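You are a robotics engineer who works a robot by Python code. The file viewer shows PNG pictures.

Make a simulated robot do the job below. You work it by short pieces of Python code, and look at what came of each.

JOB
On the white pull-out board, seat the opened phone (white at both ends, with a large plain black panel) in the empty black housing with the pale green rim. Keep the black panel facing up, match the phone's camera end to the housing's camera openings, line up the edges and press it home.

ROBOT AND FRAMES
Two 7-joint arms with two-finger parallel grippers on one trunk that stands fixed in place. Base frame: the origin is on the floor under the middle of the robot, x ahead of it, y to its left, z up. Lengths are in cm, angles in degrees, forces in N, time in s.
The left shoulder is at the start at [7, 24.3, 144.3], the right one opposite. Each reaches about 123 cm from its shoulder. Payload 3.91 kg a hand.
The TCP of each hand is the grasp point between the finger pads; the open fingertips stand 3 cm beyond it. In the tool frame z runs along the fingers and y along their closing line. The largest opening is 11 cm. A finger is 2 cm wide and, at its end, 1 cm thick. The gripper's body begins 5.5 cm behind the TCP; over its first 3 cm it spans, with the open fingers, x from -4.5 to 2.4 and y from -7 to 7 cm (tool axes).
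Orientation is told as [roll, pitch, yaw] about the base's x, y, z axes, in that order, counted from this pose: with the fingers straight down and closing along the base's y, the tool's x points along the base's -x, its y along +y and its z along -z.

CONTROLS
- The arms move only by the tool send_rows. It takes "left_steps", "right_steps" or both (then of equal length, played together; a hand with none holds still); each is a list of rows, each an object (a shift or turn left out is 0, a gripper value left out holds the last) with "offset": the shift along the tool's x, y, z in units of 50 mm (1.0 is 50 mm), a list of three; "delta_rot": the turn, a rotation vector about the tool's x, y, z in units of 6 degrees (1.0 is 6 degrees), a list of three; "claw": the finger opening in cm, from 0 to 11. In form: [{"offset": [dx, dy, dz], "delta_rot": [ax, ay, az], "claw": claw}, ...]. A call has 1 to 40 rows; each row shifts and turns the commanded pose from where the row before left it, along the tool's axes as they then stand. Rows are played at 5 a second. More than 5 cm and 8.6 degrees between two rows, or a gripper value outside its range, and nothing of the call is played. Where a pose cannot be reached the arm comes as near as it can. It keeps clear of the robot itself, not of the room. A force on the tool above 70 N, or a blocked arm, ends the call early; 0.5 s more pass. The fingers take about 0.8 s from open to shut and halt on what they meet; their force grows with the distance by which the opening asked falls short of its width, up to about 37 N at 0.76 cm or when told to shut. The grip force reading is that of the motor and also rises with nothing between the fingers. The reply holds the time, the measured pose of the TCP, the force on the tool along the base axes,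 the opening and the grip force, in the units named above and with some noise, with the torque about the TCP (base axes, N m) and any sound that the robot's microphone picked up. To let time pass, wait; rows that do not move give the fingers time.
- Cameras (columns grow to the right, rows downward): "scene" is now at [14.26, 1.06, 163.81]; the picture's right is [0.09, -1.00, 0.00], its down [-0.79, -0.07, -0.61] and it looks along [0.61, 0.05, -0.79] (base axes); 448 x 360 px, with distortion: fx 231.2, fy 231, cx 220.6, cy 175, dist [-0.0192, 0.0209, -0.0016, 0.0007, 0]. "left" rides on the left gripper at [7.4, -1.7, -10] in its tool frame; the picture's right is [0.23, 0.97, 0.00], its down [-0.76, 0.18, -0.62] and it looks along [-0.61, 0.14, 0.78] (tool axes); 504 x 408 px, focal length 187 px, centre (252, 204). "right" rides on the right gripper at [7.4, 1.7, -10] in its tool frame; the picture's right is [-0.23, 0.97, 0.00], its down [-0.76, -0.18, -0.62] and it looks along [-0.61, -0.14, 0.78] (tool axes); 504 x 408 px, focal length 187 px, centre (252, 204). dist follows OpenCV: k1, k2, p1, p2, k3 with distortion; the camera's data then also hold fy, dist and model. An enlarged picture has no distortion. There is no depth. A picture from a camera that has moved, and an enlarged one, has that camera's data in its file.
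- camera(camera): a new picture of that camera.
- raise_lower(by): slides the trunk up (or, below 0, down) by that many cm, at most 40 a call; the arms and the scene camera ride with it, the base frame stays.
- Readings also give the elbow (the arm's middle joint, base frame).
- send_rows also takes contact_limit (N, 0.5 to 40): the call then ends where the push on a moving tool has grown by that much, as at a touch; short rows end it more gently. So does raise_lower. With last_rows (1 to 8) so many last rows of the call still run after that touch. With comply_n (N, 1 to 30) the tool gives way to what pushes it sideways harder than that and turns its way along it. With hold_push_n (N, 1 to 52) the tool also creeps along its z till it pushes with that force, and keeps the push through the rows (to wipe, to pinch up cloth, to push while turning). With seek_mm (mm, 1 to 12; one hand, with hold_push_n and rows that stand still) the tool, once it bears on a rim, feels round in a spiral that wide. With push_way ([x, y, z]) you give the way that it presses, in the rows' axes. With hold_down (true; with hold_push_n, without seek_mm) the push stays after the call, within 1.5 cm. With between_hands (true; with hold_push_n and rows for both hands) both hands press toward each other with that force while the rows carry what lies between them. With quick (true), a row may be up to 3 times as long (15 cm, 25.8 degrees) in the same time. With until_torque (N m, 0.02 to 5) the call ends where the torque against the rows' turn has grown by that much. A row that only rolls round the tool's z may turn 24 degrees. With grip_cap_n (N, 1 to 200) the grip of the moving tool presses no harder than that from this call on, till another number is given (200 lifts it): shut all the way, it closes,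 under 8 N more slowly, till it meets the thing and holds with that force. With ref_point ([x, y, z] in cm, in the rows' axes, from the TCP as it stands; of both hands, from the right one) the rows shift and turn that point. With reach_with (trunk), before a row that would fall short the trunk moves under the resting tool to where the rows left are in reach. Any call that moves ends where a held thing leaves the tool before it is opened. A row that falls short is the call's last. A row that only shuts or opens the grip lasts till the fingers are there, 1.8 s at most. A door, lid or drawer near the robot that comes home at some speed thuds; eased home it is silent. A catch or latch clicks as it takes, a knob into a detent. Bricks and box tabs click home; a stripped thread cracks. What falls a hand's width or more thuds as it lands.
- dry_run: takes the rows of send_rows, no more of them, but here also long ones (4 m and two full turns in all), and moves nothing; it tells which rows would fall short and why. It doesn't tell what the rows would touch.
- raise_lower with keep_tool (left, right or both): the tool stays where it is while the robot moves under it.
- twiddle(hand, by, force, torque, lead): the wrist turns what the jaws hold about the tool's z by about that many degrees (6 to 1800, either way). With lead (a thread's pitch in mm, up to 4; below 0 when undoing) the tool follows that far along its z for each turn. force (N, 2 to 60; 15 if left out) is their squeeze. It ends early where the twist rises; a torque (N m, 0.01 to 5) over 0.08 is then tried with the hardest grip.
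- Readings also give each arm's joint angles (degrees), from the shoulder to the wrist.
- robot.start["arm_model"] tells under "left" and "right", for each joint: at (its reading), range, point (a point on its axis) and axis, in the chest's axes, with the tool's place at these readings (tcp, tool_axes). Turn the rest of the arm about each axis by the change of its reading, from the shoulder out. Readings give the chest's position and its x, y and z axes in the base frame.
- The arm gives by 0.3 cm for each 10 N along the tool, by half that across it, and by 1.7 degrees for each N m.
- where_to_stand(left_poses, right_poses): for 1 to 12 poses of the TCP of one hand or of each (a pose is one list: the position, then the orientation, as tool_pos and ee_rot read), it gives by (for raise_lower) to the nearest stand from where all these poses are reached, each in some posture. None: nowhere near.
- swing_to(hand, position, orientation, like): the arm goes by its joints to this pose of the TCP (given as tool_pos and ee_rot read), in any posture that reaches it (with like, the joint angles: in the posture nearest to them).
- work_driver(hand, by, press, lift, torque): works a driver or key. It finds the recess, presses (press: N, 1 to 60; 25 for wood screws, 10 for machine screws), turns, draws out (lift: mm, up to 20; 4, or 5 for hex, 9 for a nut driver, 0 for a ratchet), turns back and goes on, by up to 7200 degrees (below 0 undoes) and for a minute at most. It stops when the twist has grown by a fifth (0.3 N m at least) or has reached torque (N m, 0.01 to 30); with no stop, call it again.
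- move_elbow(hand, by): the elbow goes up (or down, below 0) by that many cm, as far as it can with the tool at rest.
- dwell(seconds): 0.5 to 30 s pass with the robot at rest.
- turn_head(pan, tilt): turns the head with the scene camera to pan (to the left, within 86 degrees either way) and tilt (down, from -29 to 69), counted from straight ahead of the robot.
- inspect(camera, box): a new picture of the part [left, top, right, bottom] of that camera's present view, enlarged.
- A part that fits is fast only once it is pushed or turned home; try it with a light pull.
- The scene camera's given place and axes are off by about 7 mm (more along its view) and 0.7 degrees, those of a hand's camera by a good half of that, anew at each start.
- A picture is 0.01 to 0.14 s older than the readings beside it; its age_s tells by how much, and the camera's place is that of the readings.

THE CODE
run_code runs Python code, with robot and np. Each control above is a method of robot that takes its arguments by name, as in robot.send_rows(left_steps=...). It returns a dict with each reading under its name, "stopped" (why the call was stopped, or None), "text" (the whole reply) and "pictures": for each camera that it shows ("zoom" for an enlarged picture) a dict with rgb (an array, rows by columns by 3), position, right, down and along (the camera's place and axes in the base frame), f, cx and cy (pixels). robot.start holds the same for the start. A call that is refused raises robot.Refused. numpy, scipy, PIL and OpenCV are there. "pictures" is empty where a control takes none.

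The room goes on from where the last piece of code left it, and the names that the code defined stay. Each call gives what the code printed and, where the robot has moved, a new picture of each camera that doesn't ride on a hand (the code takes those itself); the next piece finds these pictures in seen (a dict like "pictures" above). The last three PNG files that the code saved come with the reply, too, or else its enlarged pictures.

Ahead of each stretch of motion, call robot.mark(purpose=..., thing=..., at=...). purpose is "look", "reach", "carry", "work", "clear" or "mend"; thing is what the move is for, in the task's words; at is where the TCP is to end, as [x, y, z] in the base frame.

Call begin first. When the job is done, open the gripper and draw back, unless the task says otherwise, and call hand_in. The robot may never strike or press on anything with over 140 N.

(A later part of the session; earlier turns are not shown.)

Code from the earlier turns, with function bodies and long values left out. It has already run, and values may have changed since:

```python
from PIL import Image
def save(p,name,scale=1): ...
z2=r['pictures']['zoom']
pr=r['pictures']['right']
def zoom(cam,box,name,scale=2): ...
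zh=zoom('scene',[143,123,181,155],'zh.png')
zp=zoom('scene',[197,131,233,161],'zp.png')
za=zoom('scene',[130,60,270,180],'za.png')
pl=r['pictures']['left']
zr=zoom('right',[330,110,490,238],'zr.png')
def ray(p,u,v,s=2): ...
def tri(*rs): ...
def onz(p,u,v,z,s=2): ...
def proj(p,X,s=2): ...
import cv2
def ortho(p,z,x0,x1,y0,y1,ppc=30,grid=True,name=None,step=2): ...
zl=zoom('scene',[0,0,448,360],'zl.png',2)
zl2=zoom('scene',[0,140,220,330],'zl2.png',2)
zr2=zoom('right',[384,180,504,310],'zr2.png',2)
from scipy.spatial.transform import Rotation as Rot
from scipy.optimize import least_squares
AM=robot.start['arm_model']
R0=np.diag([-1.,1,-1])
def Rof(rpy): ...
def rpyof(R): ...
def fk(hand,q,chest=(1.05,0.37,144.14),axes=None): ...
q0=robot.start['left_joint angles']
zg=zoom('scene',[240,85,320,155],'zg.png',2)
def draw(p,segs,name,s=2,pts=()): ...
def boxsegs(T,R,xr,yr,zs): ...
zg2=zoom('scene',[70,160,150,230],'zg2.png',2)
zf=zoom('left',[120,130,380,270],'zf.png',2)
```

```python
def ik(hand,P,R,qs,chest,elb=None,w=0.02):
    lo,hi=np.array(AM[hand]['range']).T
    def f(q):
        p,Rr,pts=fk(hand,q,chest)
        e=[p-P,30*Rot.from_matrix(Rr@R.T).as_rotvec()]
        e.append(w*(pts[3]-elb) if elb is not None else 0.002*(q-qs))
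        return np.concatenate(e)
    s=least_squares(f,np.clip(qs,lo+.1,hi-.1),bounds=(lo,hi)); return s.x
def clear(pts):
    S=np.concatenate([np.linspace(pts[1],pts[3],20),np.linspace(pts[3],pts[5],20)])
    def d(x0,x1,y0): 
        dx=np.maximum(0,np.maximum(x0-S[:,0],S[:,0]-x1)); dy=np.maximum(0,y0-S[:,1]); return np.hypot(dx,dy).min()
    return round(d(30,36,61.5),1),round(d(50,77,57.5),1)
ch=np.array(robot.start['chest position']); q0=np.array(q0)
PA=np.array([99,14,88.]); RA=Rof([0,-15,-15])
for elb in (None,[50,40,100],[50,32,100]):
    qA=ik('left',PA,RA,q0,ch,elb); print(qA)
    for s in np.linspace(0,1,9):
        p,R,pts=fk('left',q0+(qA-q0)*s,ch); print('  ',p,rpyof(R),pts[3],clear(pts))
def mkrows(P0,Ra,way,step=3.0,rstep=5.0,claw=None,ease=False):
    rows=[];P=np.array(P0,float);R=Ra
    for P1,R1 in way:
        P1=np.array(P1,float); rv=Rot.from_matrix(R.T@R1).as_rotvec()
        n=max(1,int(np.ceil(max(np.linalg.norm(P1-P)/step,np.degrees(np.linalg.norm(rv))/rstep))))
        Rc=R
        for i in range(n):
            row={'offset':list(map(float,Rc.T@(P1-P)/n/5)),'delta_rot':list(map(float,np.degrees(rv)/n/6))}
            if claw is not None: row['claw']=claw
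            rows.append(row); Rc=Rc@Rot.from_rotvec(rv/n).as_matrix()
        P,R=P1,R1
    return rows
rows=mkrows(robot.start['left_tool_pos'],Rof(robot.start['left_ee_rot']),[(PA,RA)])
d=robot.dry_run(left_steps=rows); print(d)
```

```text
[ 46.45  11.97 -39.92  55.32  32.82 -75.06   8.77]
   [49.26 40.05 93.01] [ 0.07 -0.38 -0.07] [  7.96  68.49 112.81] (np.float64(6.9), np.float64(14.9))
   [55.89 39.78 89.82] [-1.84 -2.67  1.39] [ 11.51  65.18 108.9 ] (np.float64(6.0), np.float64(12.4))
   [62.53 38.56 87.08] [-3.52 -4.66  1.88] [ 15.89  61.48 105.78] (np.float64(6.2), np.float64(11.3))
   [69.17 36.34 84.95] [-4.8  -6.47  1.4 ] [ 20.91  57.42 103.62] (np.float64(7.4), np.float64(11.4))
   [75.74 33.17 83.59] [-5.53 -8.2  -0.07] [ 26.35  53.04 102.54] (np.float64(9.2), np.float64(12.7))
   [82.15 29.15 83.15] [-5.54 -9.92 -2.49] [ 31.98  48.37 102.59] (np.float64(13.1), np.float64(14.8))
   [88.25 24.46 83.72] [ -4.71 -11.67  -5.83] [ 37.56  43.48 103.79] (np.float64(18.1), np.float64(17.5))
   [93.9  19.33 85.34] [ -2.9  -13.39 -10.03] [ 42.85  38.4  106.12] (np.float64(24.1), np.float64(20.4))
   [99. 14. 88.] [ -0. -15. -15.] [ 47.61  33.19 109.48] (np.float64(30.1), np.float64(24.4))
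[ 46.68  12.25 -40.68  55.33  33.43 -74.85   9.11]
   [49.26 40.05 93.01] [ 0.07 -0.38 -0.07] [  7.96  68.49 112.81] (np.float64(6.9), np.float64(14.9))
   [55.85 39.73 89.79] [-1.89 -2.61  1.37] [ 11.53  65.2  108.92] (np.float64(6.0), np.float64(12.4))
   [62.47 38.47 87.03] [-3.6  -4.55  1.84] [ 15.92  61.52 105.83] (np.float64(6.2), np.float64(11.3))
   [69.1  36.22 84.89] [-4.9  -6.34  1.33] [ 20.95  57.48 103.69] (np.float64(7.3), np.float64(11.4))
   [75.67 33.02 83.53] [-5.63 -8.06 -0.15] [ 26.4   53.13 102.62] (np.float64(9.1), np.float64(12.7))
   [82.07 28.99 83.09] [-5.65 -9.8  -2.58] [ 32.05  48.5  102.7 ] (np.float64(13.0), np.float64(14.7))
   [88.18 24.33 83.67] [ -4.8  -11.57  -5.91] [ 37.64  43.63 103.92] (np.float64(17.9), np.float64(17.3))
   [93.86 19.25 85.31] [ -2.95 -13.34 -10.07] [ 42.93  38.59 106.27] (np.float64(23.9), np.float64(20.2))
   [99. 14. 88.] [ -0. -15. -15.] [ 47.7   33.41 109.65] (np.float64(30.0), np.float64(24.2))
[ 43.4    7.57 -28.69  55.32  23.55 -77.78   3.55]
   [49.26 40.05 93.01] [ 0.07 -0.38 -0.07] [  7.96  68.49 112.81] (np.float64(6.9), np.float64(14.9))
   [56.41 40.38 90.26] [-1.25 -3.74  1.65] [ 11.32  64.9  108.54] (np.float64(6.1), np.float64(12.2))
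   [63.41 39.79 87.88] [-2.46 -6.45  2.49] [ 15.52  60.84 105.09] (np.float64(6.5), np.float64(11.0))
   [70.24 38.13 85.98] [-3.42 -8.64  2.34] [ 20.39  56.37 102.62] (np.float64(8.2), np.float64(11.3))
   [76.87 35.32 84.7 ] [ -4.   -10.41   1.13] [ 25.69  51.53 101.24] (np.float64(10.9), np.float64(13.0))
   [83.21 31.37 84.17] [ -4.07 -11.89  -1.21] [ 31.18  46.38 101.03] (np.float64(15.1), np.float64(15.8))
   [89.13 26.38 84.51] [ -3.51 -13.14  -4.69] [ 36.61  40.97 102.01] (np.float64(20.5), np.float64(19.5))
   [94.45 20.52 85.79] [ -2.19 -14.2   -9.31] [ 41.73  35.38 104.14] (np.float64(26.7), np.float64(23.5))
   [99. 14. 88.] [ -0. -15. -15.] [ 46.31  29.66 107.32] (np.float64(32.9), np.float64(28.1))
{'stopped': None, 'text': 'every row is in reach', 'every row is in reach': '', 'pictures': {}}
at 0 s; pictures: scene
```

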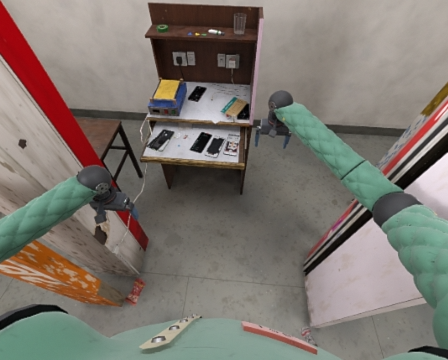

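```python
from scipy.spatial.transform import Slerp
def bez(Ps,Ra,Rb,n,ease=True):
    Ps=np.array(Ps,float); sl=Slerp([0,1],Rot.from_matrix([Ra,Rb])); out=[]
    for i in range(1,n+1):
        s=i/n
        if ease: s=0.4*s+0.6*(3*s*s-2*s**3)
        s=min(1,s);Q=Ps.copy()
        while len(Q)>1: Q=Q[:-1]*(1-s)+Q[1:]*s
        out.append((Q[0],sl(s).as_matrix()))
    return out
P0=np.array(robot.start['left_tool_pos']);Rs=Rof(robot.start['left_ee_rot'])
for mid in ([74,27,90],[64,18,92]):
    way=bez([P0,mid,PA],Rs,RA,18); q=q0.copy(); print(mid)
    for P,R in way:
        q=ik('left',P,R,q,ch); p,_,pts=fk('left',q,ch); print('  ',p,pts[3],clear(pts))
    print(q)
```

```text
[74, 27, 90]
   [51.25 39.32 92.36] [  9.57  67.26 111.24] (np.float64(6.7), np.float64(14.4))
   [53.06 38.34 92.18] [ 11.1   66.15 109.99] (np.float64(6.6), np.float64(14.4))
   [55.28 37.14 91.95] [ 13.01  64.77 108.65] (np.float64(6.6), np.float64(14.3))
   [57.87 35.75 91.69] [ 15.24  63.16 107.32] (np.float64(6.7), np.float64(14.2))
   [60.77 34.19 91.4 ] [ 17.72  61.34 106.11] (np.float64(6.8), np.float64(14.2))
   [63.91 32.51 91.1 ] [ 20.39  59.35 105.1 ] (np.float64(7.0), np.float64(14.2))
   [67.24 30.73 90.78] [ 23.17  57.23 104.31] (np.float64(7.3), np.float64(14.4))
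   [70.7  28.89 90.45] [ 26.02  54.99 103.8 ] (np.float64(7.6), np.float64(14.6))
   [74.23 27.01 90.13] [ 28.87  52.67 103.55] (np.float64(8.9), np.float64(14.8))
   [77.77 25.13 89.8 ] [ 31.68  50.29 103.57] (np.float64(11.2), np.float64(15.3))
   [81.26 23.29 89.49] [ 34.39  47.88 103.84] (np.float64(13.6), np.float64(16.0))
   [84.63 21.51 89.2 ] [ 36.97  45.47 104.34] (np.float64(16.1), np.float64(16.7))
   [87.83 19.83 88.92] [ 39.39  43.09 105.05] (np.float64(18.7), np.float64(17.6))
   [90.79 18.28 88.67] [ 41.61  40.77 105.92] (np.float64(21.5), np.float64(18.7))
   [93.46 16.89 88.45] [ 43.59  38.58 106.9 ] (np.float64(24.1), np.float64(20.0))
   [95.75 15.69 88.26] [ 45.31  36.58 107.93] (np.float64(26.6), np.float64(21.4))
   [97.62 14.72 88.11] [ 46.71  34.85 108.9 ] (np.float64(28.5), np.float64(22.9))
   [99. 14. 88.] [ 47.75  33.5  109.73] (np.float64(29.9), np.float64(24.1))
[ 46.79  12.36 -41.03  55.31  33.7  -74.76   9.25]
[64, 18, 92]
   [50.71 38.84 92.47] [  9.35  67.24 111.2 ] (np.float64(7.0), np.float64(15.0))
   [51.84 37.25 92.42] [ 10.61  66.09 109.86] (np.float64(7.4), np.float64(15.6))
   [53.31 35.36 92.35] [ 12.21  64.64 108.37] (np.float64(7.8), np.float64(16.3))
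   [55.12 33.27 92.24] [ 14.14  62.93 106.86] (np.float64(8.2), np.float64(16.9))
   [57.29 31.06 92.1 ] [ 16.35  61.01 105.44] (np.float64(8.6), np.float64(17.3))
   [59.8  28.81 91.92] [ 18.78  58.93 104.21] (np.float64(8.8), np.float64(17.6))
   [62.65 26.6  91.7 ] [ 21.38  56.74 103.24] (np.float64(9.1), np.float64(17.9))
   [65.8  24.48 91.43] [ 24.1   54.48 102.57] (np.float64(9.2), np.float64(17.9))
   [69.23 22.51 91.13] [ 26.88  52.19 102.22] (np.float64(9.8), np.float64(17.9))
   [72.87 20.73 90.78] [ 29.68  49.91 102.18] (np.float64(11.6), np.float64(17.9))
   [76.67 19.16 90.41] [ 32.46  47.63 102.45] (np.float64(13.9), np.float64(18.0))
   [80.52 17.82 90.02] [ 35.18  45.37 103.01] (np.float64(16.1), np.float64(18.2))
   [84.35 16.7  89.62] [ 37.81  43.14 103.82] (np.float64(18.4), np.float64(18.6))
   [88.04 15.81 89.22] [ 40.3   40.95 104.85] (np.float64(21.0), np.float64(19.2))
   [91.48 15.11 88.85] [ 42.61  38.83 106.05] (np.float64(23.6), np.float64(20.1))
   [94.54 14.6  88.51] [ 44.67  36.82 107.35] (np.float64(26.2), np.float64(21.4))
   [97.09 14.23 88.22] [ 46.43  35.02 108.64] (np.float64(28.3), np.float64(22.8))
   [99. 14. 88.] [ 47.77  33.56 109.77] (np.float64(29.9), np.float64(24.0))
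[ 46.86  12.43 -41.23  55.31  33.86 -74.7    9.34]
at 0 s; pictures: none, as the robot has not moved
```

```python
def vl(x,y,c): return ([[x,y,z] for z in np.linspace(0,90,10)],c)
segs=[vl(35,64,(0,255,0)),vl(32,64,(0,0,255)),vl(35,62,(255,0,255)),vl(50.5,58.3,(0,255,255))]
draw(pl,[([[x,y,z] for z in np.linspace(0,60,10)],c) for (x,y,c) in [(35,64,(0,255,0)),(32,64,(0,0,255)),(35,62,(255,0,255)),(50.5,58.3,(0,255,255))]],'a.png')
_,_,pts=fk('left',q0,ch)
a=pts[5]-pts[3];a/=np.linalg.norm(a); n=np.cross(a,pts[5]-zl2['position']);n/=np.linalg.norm(n)
draw(zl2,segs+[([pts[4]+k*n,pts[5]+k*n],(255,255,0)) for k in (-5,0,5)],'b.png')
```

```text
at 0 s; pictures: a.png, b.png
```

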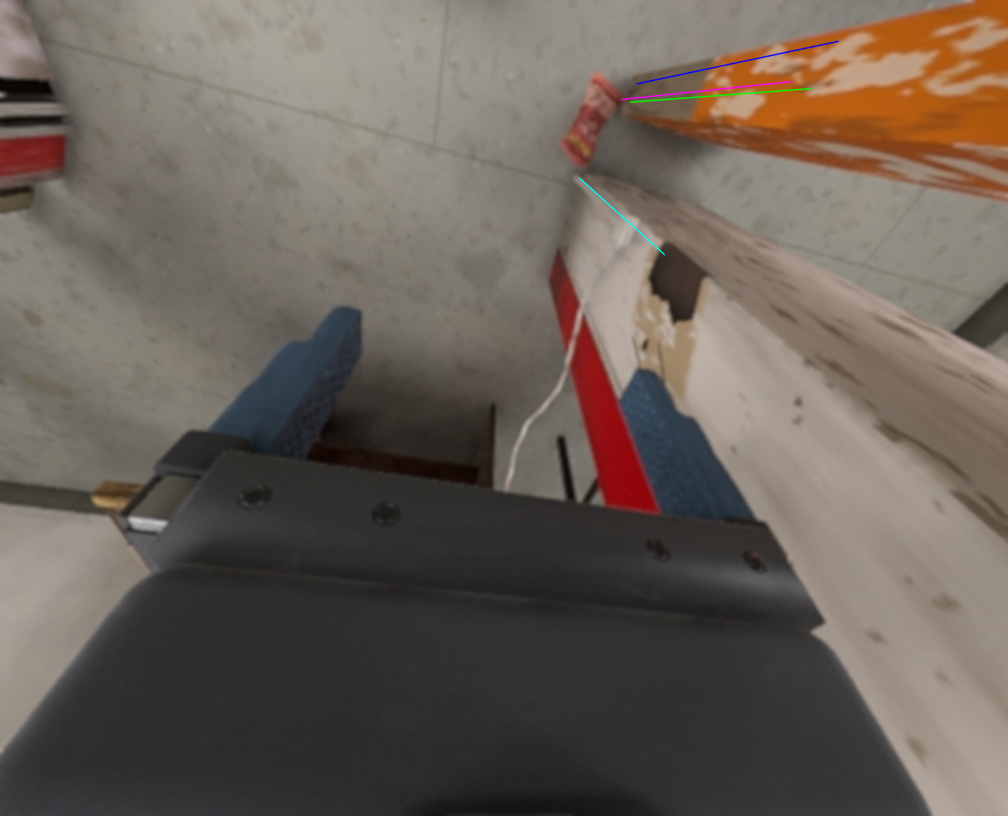

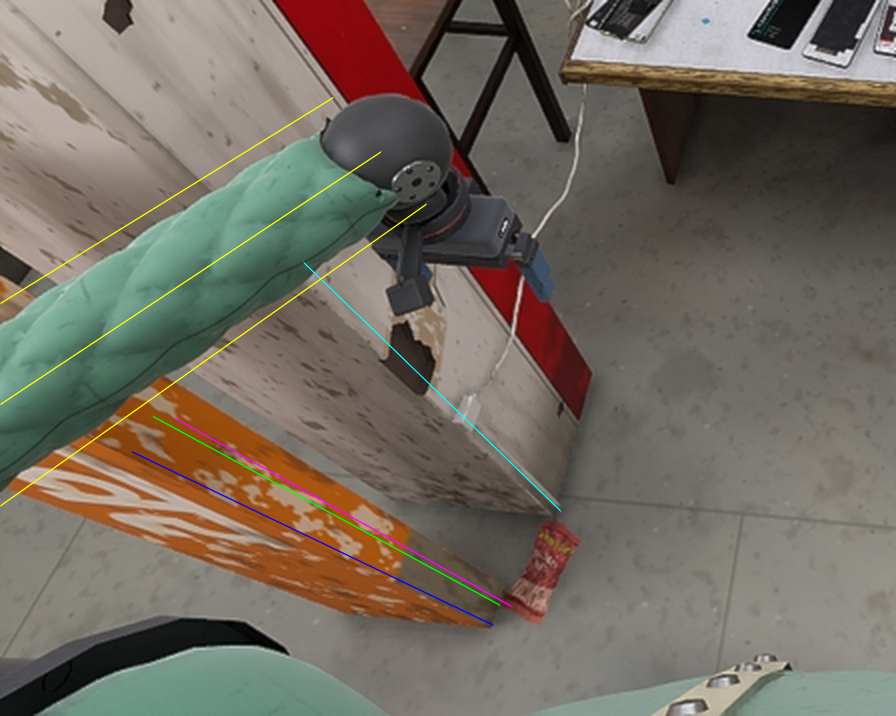

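```python
def show(r):
    print(r.get('stopped'),'|',{k:r[k] for k in r if k.startswith('left') or k in('clock','chest position','right_tool_pos') or 'sound' in k})
PA=np.array([101,13.3,86.]); RA=Rof([0,-15,-15])
qA=ik('left',PA,RA,q0,ch,[50,34,100]); print(qA)
robot.mark(purpose='reach',thing='opened phone',at=PA.tolist())
r=robot.swing_to(hand='left',position=PA.tolist(),orientation=[0,-15,-15],like=qA.tolist()); print(r['text'])
```

```text
[ 47.14   7.03 -33.66  47.27  27.41 -72.52   3.93]
clock: 4.7
left_tool_pos: [101.06, 13.33, 85.99]
left_ee_rot: [0.0, -14.9, -14.9]
left_contact_force: [0.2, 0.3, -0.1]
left_torque: [0.0, 0.0, 0.02]
left_finger_gap: 10.97
left_grip_force: 0.1
left_joint angles: [45.4, 8.3, -33.1, 52.2, 26.8, -74.6, 5.3]
left_elbow: [47.27, 30.12, 108.53]
right_tool_pos: [87.51, -14.63, 95.88]
right_ee_rot: [0.0, 0.1, 0.1]
right_contact_force: [-0.4, -1.0, 0.1]
right_torque: [-0.02, 0.0, 0.01]
right_finger_gap: 10.99
right_grip_force: 0.1
right_joint angles: [47.2, 23.9, -50.5, 79.6, -131.9, 97.5, -141.3]
right_elbow: [45.84, -43.6, 111.66]
trunk travel left (down, up): [-88.8, 5.2]
chest position: [1.62, -0.14, 144.1]
chest axes: [[0.9999, -0.0001, -0.0112], [0.0001, 1.0, 0.0006], [0.0112, -0.0006, 0.9999]]
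head pan, tilt: [5.0, 51.8]
at 5 s; pictures: scene
```

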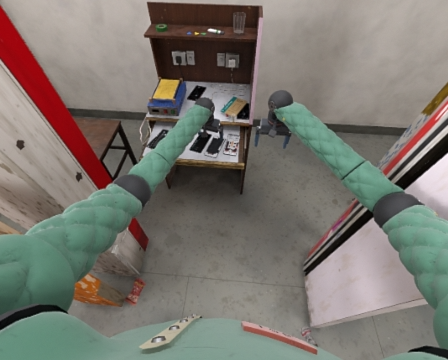

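```python
rA=r
pA=robot.camera(camera='left')['pictures']['left']; save(pA,'a.png',2)
robot.mark(purpose='reach',thing='opened phone',at=PA.tolist())
r=robot.raise_lower(by=-40,keep_tool='left'); print(r['text'])
rB=r
pB=robot.camera(camera='left')['pictures']['left']; save(pB,'b.png',2)
```

```text
clock: 11.4
left_tool_pos: [101.07, 13.33, 86.03]
left_ee_rot: [0.0, -14.9, -14.9]
left_contact_force: [-0.5, 0.4, 0.7]
left_torque: [0.0, -0.02, 0.03]
left_finger_gap: 10.97
left_grip_force: 0.0
left_joint angles: [60.7, 10.7, -28.1, 72.0, 32.2, -107.6, 10.7]
left_elbow: [55.24, 32.65, 81.16]
right_tool_pos: [87.44, -14.69, 56.05]
right_ee_rot: [0.0, 0.1, 0.1]
right_contact_force: [0.2, -0.5, -0.5]
right_torque: [-0.01, 0.06, 0.02]
right_finger_gap: 10.99
right_grip_force: 0.0
right_joint angles: [47.4, 23.7, -50.6, 78.8, -132.0, 97.2, -141.6]
right_elbow: [45.9, -43.33, 72.06]
trunk travel left (down, up): [-48.8, 45.2]
chest position: [1.08, -0.08, 104.3]
chest axes: [[0.9999, 0.0, -0.0115], [0.0, 1.0, 0.0006], [0.0115, -0.0006, 0.9999]]
head pan, tilt: [5.0, 51.8]
at 11 s; pictures: scene, a.png, b.png
```

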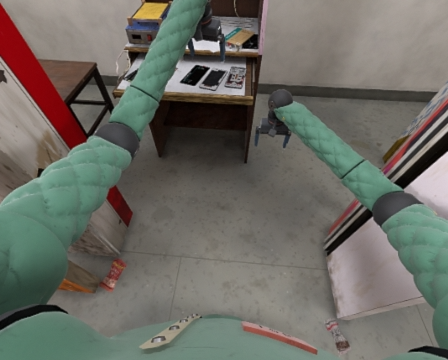

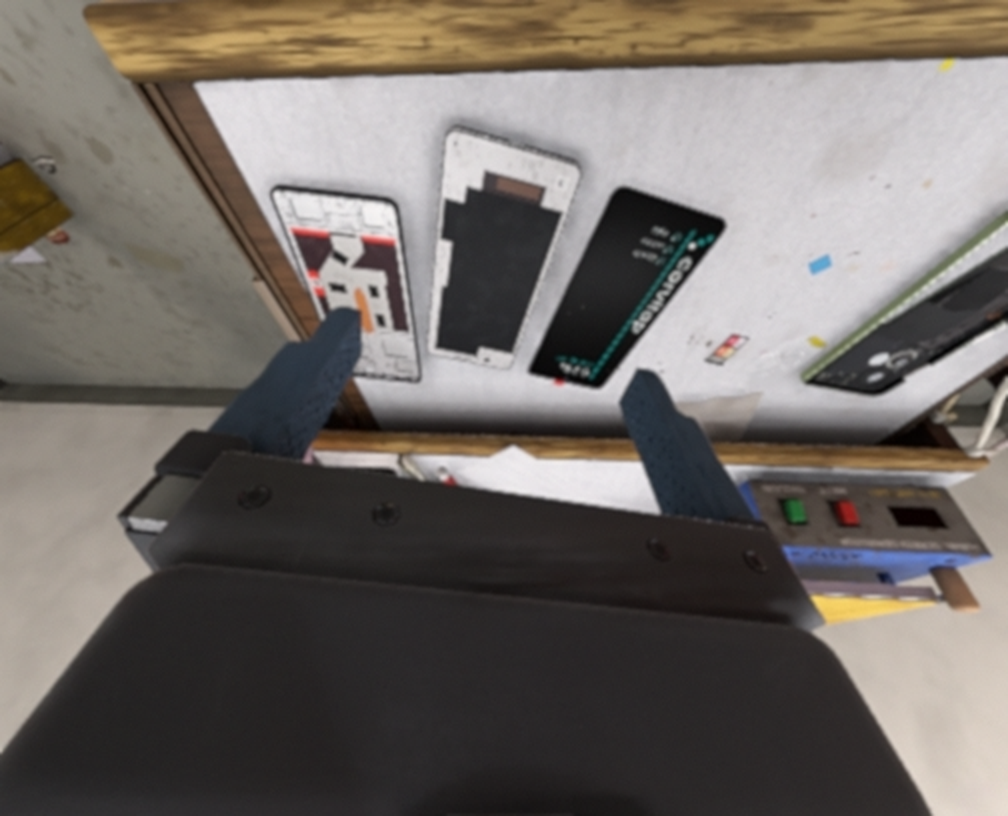

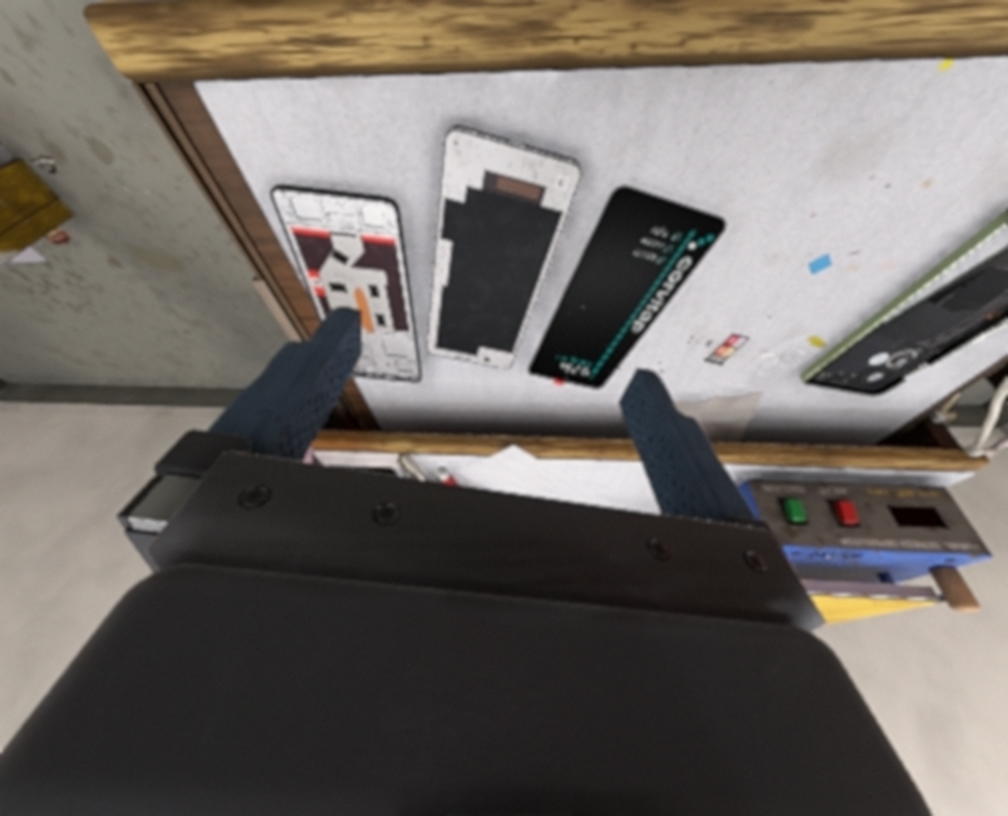

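```python
B1=zoom('left',[170,55,336,190],'a.png')
B2=zoom('left',[215,55,299,123],'b.png')
B3=zoom('left',[200,135,284,203],'b3.png')
B4=zoom('left',[385,105,504,205],'b4.png')
B5=zoom('left',[255,85,395,200],'b5.png')
S1=zoom('scene',[193,64,231,96],'c.png')
save(B1,'a.png',2);save(B2,'b.png',2);save(S1,'c.png',2)
```

```text
at 11 s; pictures: a.png, b.png, c.png
```

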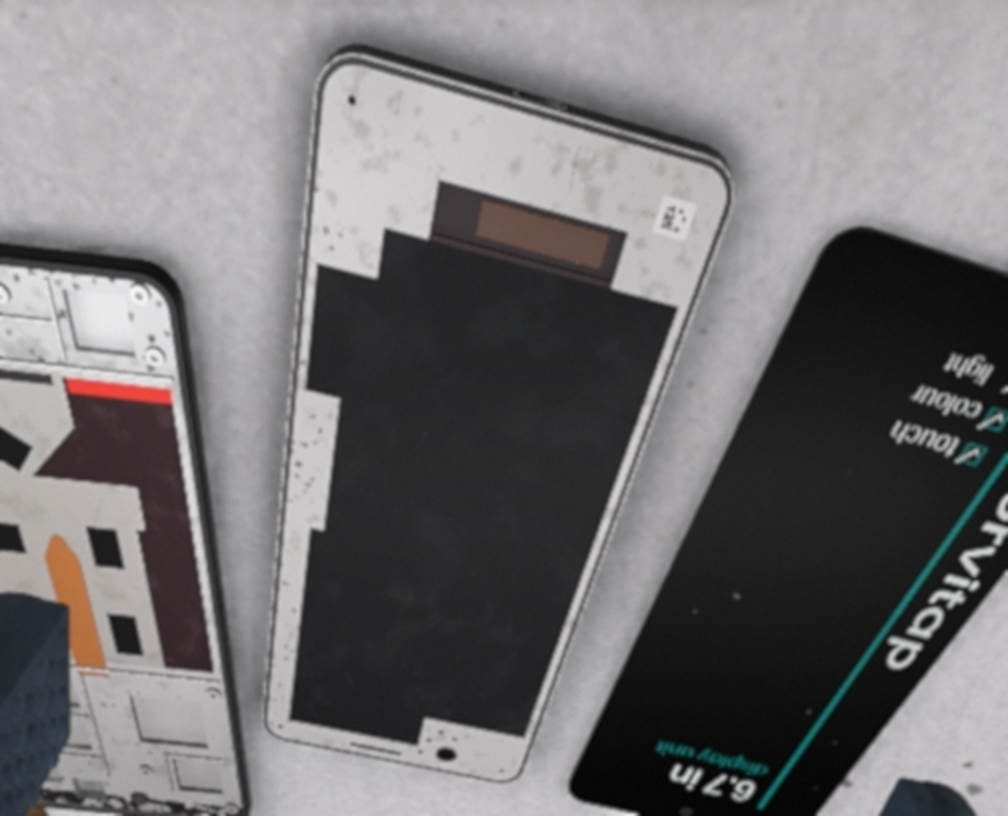

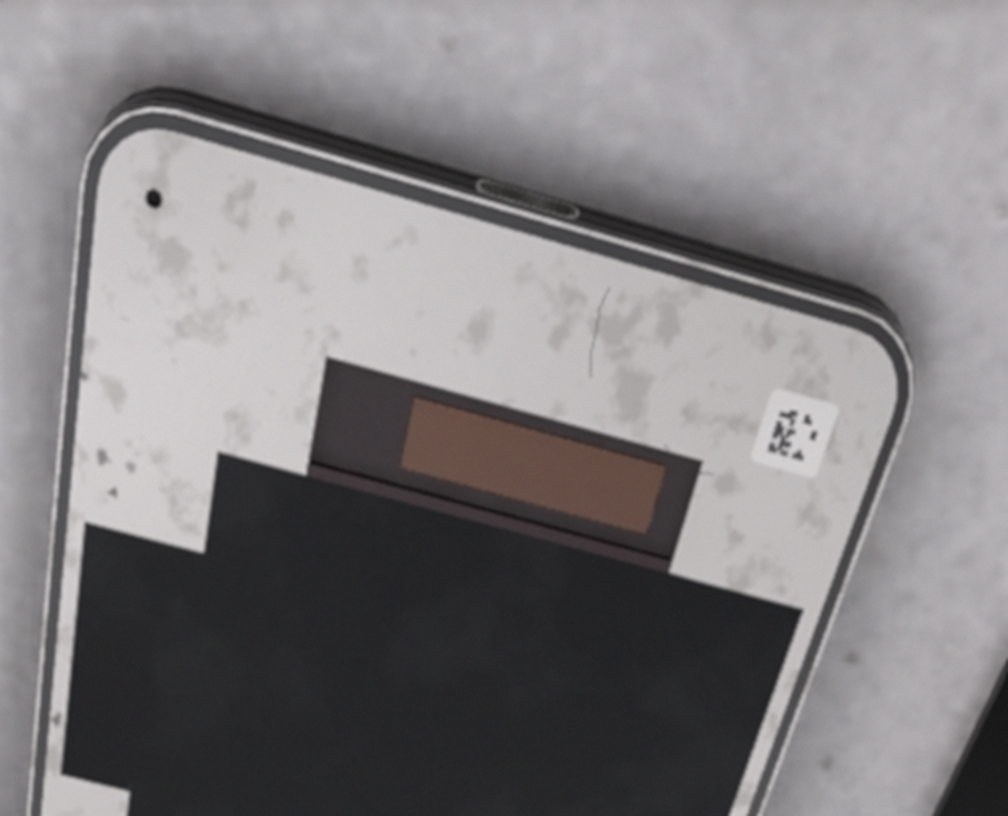

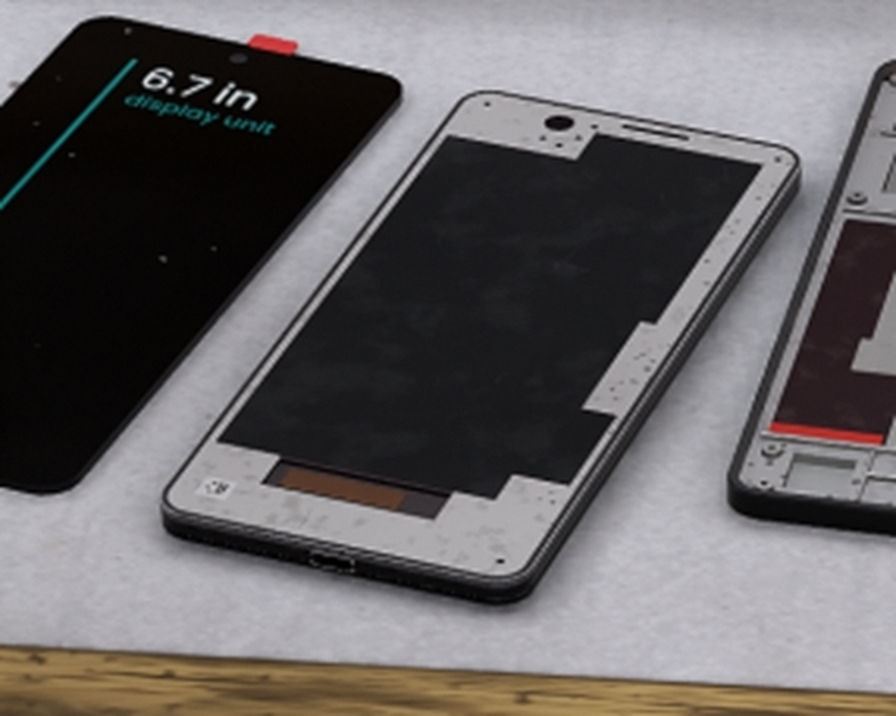

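```python
def up(p,s=2): return np.array(Image.fromarray(np.asarray(p['rgb']).astype('uint8')).resize((p['rgb'].shape[1]*s,p['rgb'].shape[0]*s),Image.LANCZOS))
def refine(p,n,uv):
    g=cv2.cvtColor(up(p),cv2.COLOR_RGB2GRAY).astype('float32')
    if n[0] in 'kf':
        c=cv2.cornerSubPix(g,np.array([[uv]],'float32'),(8,8),(2,2),(3,40,0.01))[0,0]
        return c if np.linalg.norm(c-uv)<4 else np.array(uv,float)
    return np.array(uv,float)
OBS=[]
def add(cam,p,d,sig=1.5,tag=''):
    for n,uv in d.items(): OBS.append((cam,p,n,refine(p,n,uv),sig,tag))
add('left',B1,dict(s1=(352,100),cam=(446,754),kNL=(678,308),kNR=(318,265),kN2=(385,229),kFL=(525,737),kFR=(291,719),kN3=(341,397),fNL=(627,233),fNR=(440,181),d1=(737,596),d2=(695,611)),1,'B1')
add('left',B2,dict(s1=(153,198),kNL=(802,610),kNR=(86,521),kN2=(219,452),fNL=(702,461),fNR=(327,357)),1.5,'B2')
add('scene',S1,dict(s1=(500,561),cam=(559,122),kNL=(218,441),kNR=(569,485),kN2=(496,499),kFL=(448,135),kFR=(763,165),kN3=(584,408),fNL=(262,484),fNR=(434,519),d1=(163,259),d2=(214,248)),2,'S1')
add('scene',zp,dict(s1=(466,617),cam=(511,148),kNL=(240,490),kNR=(523,536),kN2=(463,551),kFL=(421,161),kFR=(675,193),kN3=(532,456),fNL=(275,534),fNR=(414,572),d1=(192,287),d2=(233,275)),2,'zp')
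add('right',zr,dict(s1=(435,181),kNL=(611,249),kNR=(379,270),kN2=(430,243),kFL=(412,560),kN3=(361,346),fNL=(587,214),fNR=(474,211),d1=(600,423),d2=(566,440),sim=(936,450)),1.5,'zr')
add('left',pB,dict(blue=(820,264),yel=(817,342),sim=(727,349),paper=(516,445),wc=(194,81)),1,'pB')
add('scene',zh,dict(blue=(823,507),yel=(731,322)),3,'zh')
add('scene',z2,dict(sim=(75,247),paper=(482,63)),2,'z2')
OBS=[o for o in OBS if o[2]!='wc']
CAL={c:np.zeros(6) for c in('left','right','scene')}
def cor(p,cam,c=None):
    c=CAL[cam] if c is None else c
    M=np.array([p['right'],p['down'],p['along']]).T
    U,_,Vt=np.linalg.svd(M); M=U@Vt
    M2=M@Rot.from_rotvec(np.radians(c[3:])).as_matrix()
    q=dict(p); q['position']=np.array(p['position'])+M@c[:3]; q['right'],q['down'],q['along']=M2.T; return q
def BA(extra=None,nx=0,x0=None):
    names=sorted({o[2] for o in OBS}); cams=['left','right','scene']
    X0=np.array([tri(*[ray(o[1],*o[3]) for o in OBS if o[2]==n])[0] for n in names])
    sg=np.array([[.25]*3+[.3]*3]*2+[[.45,.45,.8,.45,.45,.45]]).ravel()
    def f(x):
        C=x[:18].reshape(3,6);X=x[18:18+3*len(names)].reshape(-1,3);e=[x[:18]/sg];cache={}
        for cam,p,n,uv,s,_ in OBS:
            if id(p) not in cache: cache[id(p)]=cor(p,cam,C[cams.index(cam)])
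            e.append((proj(cache[id(p)],X[names.index(n)])-uv)/s)
        if extra: e.append(extra(C,dict(zip(names,X)),x[18+3*len(names):]))
        return np.concatenate(e)
    s=least_squares(f,np.concatenate([np.zeros(18),X0.ravel(),[] if x0 is None else x0]),loss='soft_l1')
    for i,c in enumerate(cams): CAL[c]=s.x[6*i:6*i+6]
    sd=np.sqrt(np.diag(np.linalg.pinv(s.jac.T@s.jac)))
    print('rms',np.sqrt(np.mean(s.fun**2)),CAL,'sd',sd[:6])
    X=dict(zip(names,s.x[18:18+3*len(names)].reshape(-1,3)))
    for i,n in enumerate(names): print(n,X[n],sd[18+3*i:21+3*i])
    for i,o in enumerate(OBS):
        e=s.fun[18+2*i:20+2*i]
        if np.abs(e).max()>1.8: print('res',o[5],o[2],e)
    return X,s.x[18+3*len(names):]
X,_=BA()
```

```text
rms 0.4870672661223497 {'left': array([ 0.13, -0.2 ,  0.01, -0.22,  0.  ,  0.06]), 'right': array([-0.08,  0.06, -0.02, -0.07,  0.01,  0.18]), 'scene': array([ 0.1 , -0.56, -0.38,  0.02,  0.22, -0.34])} sd [0.22 0.26 0.2  0.29 0.21 0.17]
blue [104.81  32.13  71.55] [0.29 0.27 0.3 ]
cam [112.99  10.84  72.28] [0.28 0.24 0.27]
d1 [108.1   18.04  71.74] [0.27 0.24 0.26]
d2 [108.52  17.1   71.78] [0.27 0.24 0.27]
fNL [99.93 15.02 72.12] [0.24 0.23 0.26]
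fNR [99.03 11.73 72.15] [0.24 0.22 0.26]
kFL [112.4   13.03  72.19] [0.28 0.24 0.27]
kFR [111.83   6.72  72.26] [0.27 0.24 0.26]
kN2 [99.78 10.69 72.16] [0.24 0.22 0.26]
kN3 [102.94   9.42  72.17] [0.25 0.22 0.26]
kNL [101.24  16.04  72.14] [0.25 0.23 0.26]
kNR [100.37   9.39  72.18] [0.24 0.22 0.26]
paper [121.    13.24  75.49] [0.61 0.26 0.49]
s1 [97.82 10.38 72.16] [0.24 0.22 0.26]
sim [112.01  29.61  71.65] [0.3  0.27 0.28]
yel [111.29  35.88  71.5 ] [0.33 0.29 0.32]
res B1 kNL [-1.32 -2.32]
at 11 s; pictures: none, as the robot has not moved
```

```python
def frame(c,yaw,roll=0,pitch=0): return np.array(c,float),Rot.from_euler('xyz',[roll,pitch,yaw],degrees=True).as_matrix()
def orthoF(p,F,h=0,xr=(-9.5,9.5),yr=(-6,6),ppc=50,lines=None):
    c,R=F;H=int((xr[1]-xr[0])*ppc);W=int((yr[1]-yr[0])*ppc)
    Xg,Yg=np.meshgrid(xr[1]-np.arange(H)/ppc,yr[1]-np.arange(W)/ppc,indexing='ij')
    P=np.stack([Xg,Yg,np.full_like(Xg,h)],-1)@R.T+c
    uv=proj(p,P,1).astype('float32')
    im=cv2.remap(np.asarray(p['rgb']).astype('uint8'),uv[...,0],uv[...,1],cv2.INTER_CUBIC)
    if lines:
        ov=im.copy()
        for x in lines[0]: cv2.line(ov,(0,int(round((xr[1]-x)*ppc))),(W,int(round((xr[1]-x)*ppc))),(255,0,0),1)
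        for y in lines[1]: cv2.line(ov,(int(round((yr[1]-y)*ppc)),0),(int(round((yr[1]-y)*ppc)),H),(255,0,0),1)
        im=cv2.addWeighted(ov,.5,im,.5,0)
    return im
d=X['kFL']-X['kNL'];d2=X['kFR']-X['kNR'];print(np.degrees(np.arctan2(d[1],d[0])),np.degrees(np.arctan2(d2[1],d2[0])))
FP=frame([105.65,11.4,72.2],-14.5)
L=((-8,0,8),(-3.55,0,3.55))
Image.fromarray(np.hstack([orthoF(cor(B1,'left'),FP,lines=L),orthoF(cor(zp,'scene'),FP,lines=L)])).save('a.png')
FH=frame([107.75,41.9,72.45],-12)
L2=((-8.2,0,8.2),(-3.75,0,3.75))
Image.fromarray(np.hstack([orthoF(cor(zh,'scene'),FH,lines=L2),orthoF(cor(B4,'left'),FH,lines=L2)])).save('b.png')
Image.fromarray(up(B4)[::-1,::-1]).save('c.png')
```

```text
-15.111322098943115 -13.092720931271401
at 11 s; pictures: a.png, b.png, c.png
```

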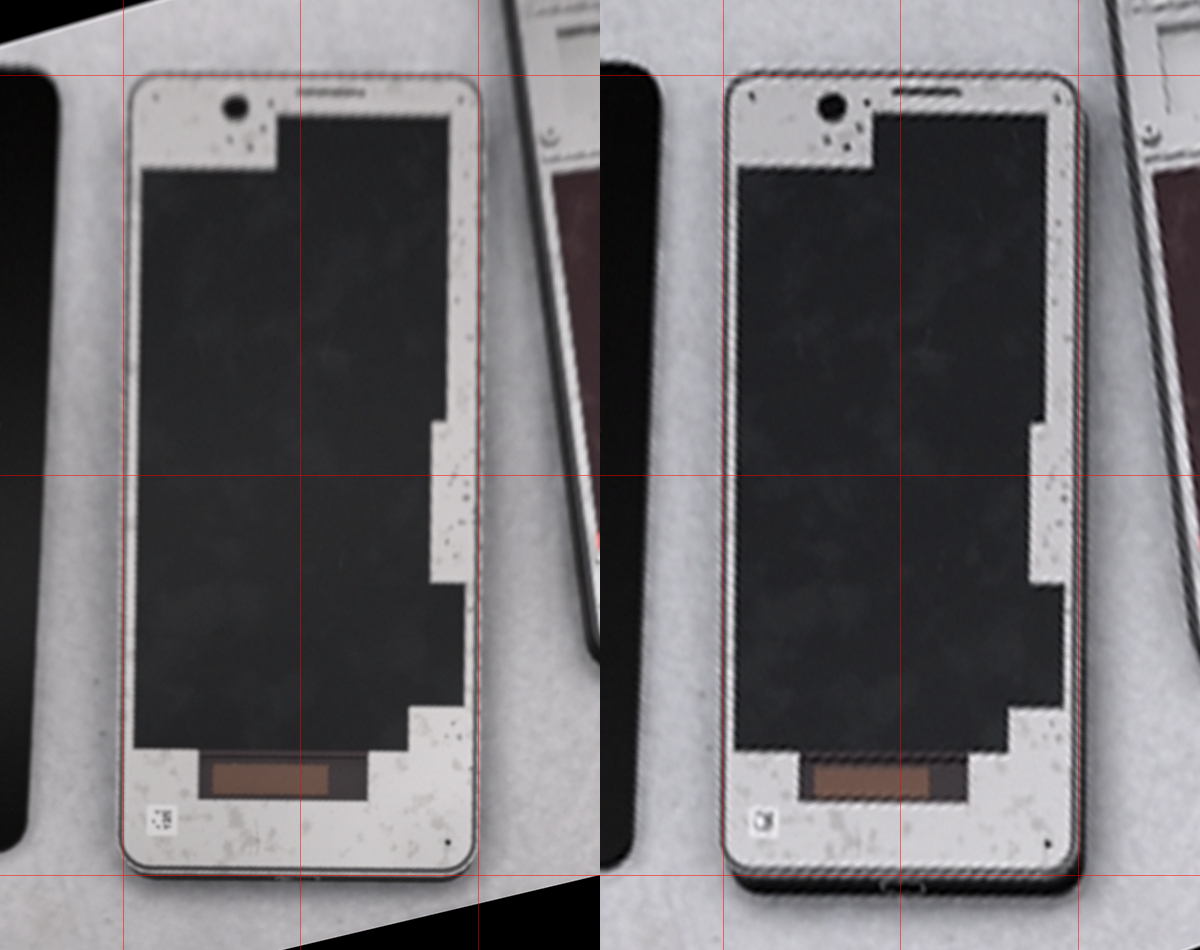

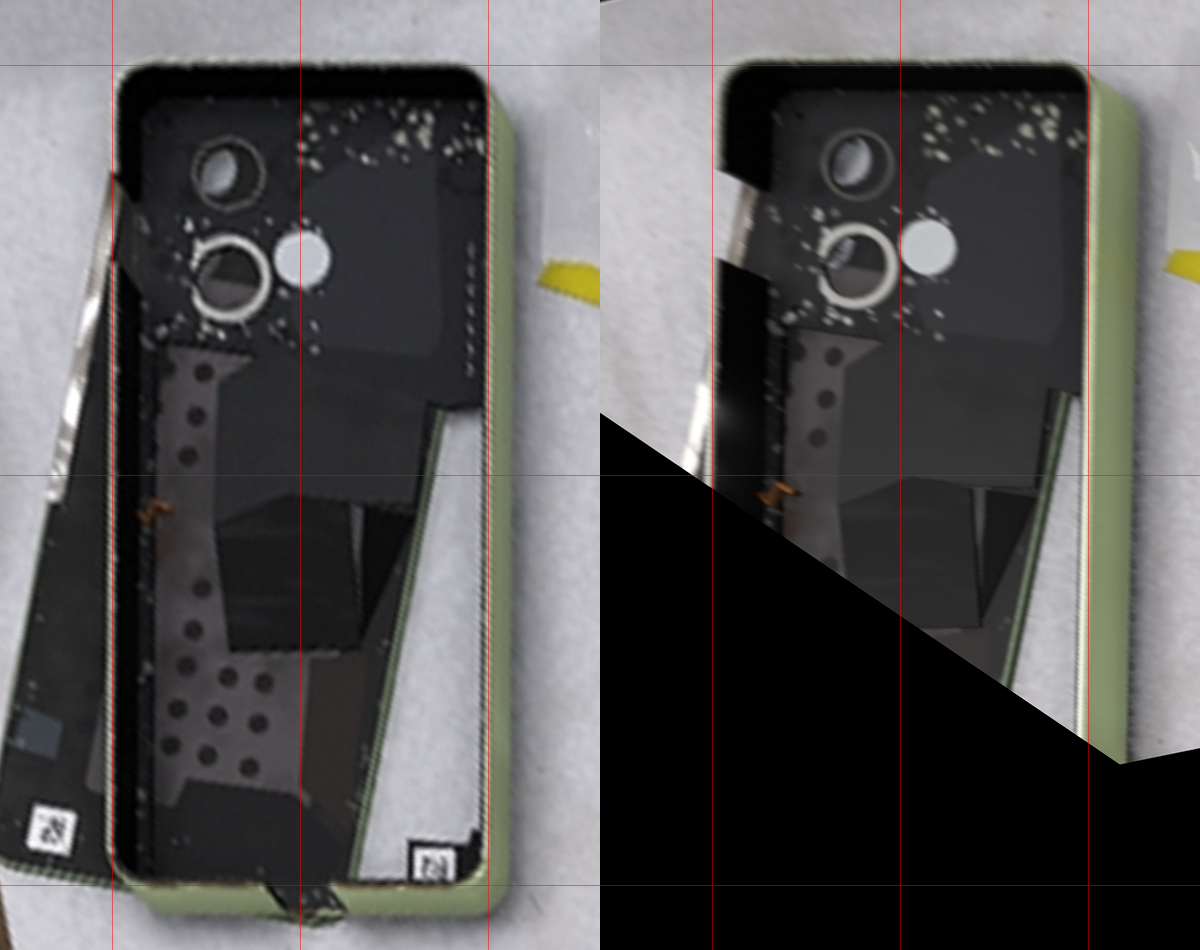

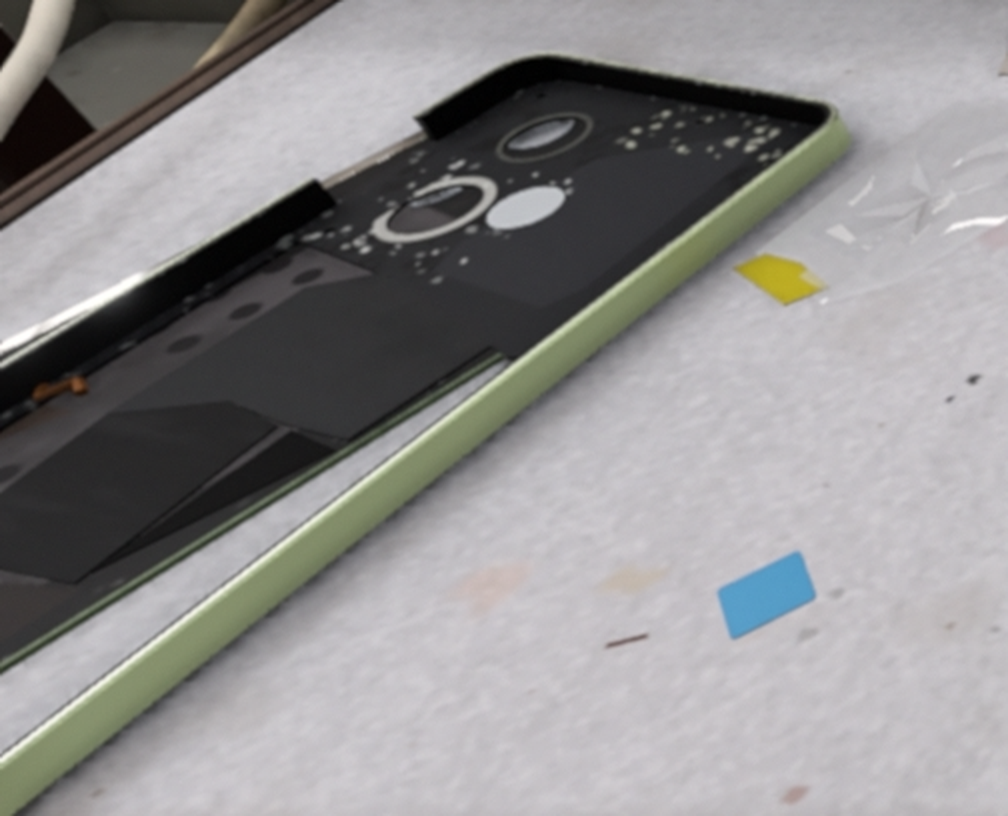

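```python
def cur(r): return np.array(r['left_tool_pos']),Rof(r['left_ee_rot'])
def tcp(tip,R): return np.array(tip,float)-3*R[:,2]
for t in (5,8,10,15):
    Rg=Rof([0,-t,-15.1]);Rh=Rof([0,-t,-12.6])
    way=[(tcp([105.68,11.35,71.9],Rg),Rg),(tcp([105.68,11.35,76],Rg),Rg),(tcp([107.8,41.85,76],Rh),Rh),(tcp([108.3,41.85,72.2],Rh),Rh)]
    print(t,robot.dry_run(left_steps=mkrows(PA,RA,way))['text'])
for t in (10,15,20,25,30):
    Rh=Rof([0,-t,-12.6])
    way=[(tcp([107.8,41.85,76],Rh),Rh),(tcp([113.3,40.6,71.8],Rh),Rh)]
    print('press',t,robot.dry_run(left_steps=mkrows(PA,RA,way))['text'])
F11a=zoom('left',[130,140,214,208],'a.png');F11b=zoom('left',[280,165,364,233],'b.png')
```

```text
5 every row is in reach
8 every row is in reach
10 every row is in reach
15 every row is in reach
press 10 every row is in reach
press 15 every row is in reach
press 20 every row is in reach
press 25 every row is in reach
press 30 every row is in reach
at 11 s; pictures: scene, a.png, b.png
```

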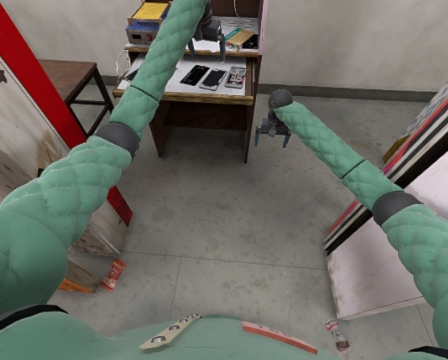

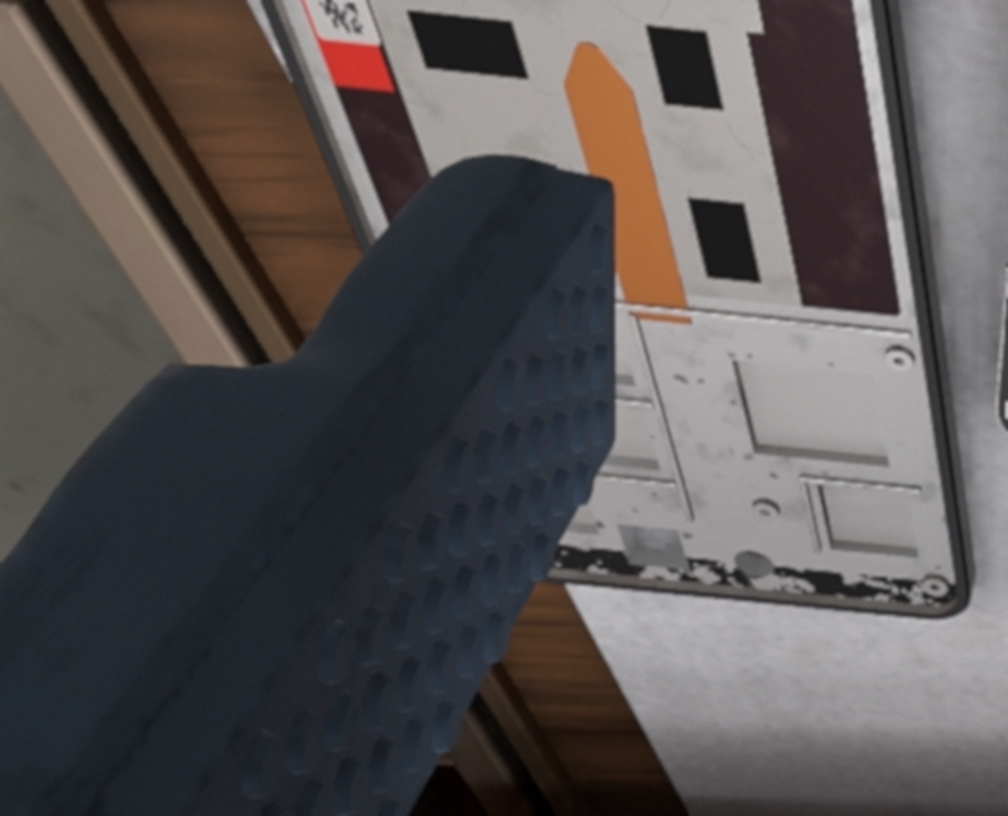

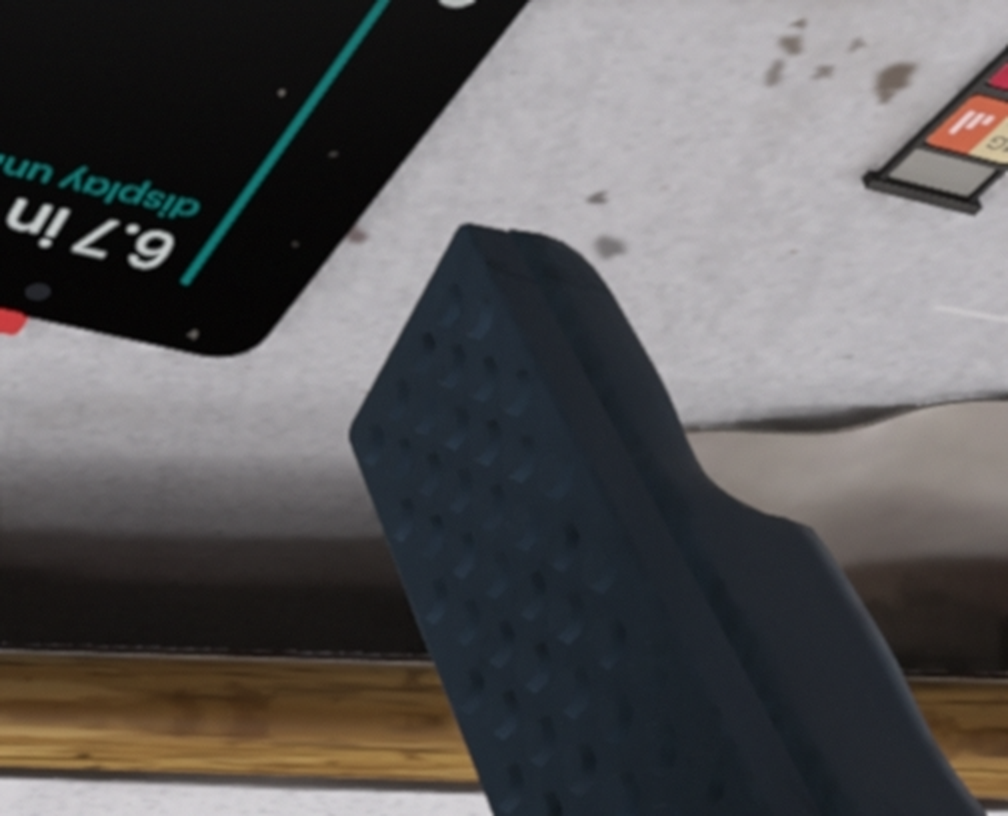

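```python
T=8
Rg=Rof([0,-T,-15.1])
PC=tcp([105.85,11.3,73.4],Rg)
CMD=[PA.copy(),RA.copy()]
P_,R_=cur(rB)
way=bez([P_,PC+[0,0,4.5],PC],R_,Rg,9)
rows=mkrows(P_,R_,way,claw=8.2)
robot.mark(purpose='reach',thing='opened phone',at=tcp([105.85,11.3,71.9],Rg).tolist())
rC=robot.send_rows(left_steps=rows); show(rC); print(PC)
pC=robot.camera(camera='left')['pictures']['left']
C1=zoom('left',[130,20,400,238],'a.png')
F8a=zoom('left',[150,145,234,213],'b.png');F8b=zoom('left',[260,165,344,233],'c.png')
```

```text
None | {'clock': 13.4, 'left_tool_pos': [105.42, 11.6, 76.35], 'left_ee_rot': [0.0, -8.1, -15.3], 'left_contact_force': [0.4, 0.0, -0.2], 'left_torque': [0.05, -0.01, -0.01], 'left_finger_gap': 8.19, 'left_grip_force': 0.2, 'left_joint angles': [62.6, 6.4, -30.7, 54.9, 30.8, -101.2, 6.3], 'left_elbow': [56.47, 28.57, 82.38], 'right_tool_pos': [87.44, -14.71, 56.03], "left joints allow a turn about the tool's z of": [190.0, -190.0], 'chest position': [1.12, -0.11, 104.3]}
[105.45  11.41  76.37]
at 13 s; pictures: scene, a.png, b.png, c.png
```

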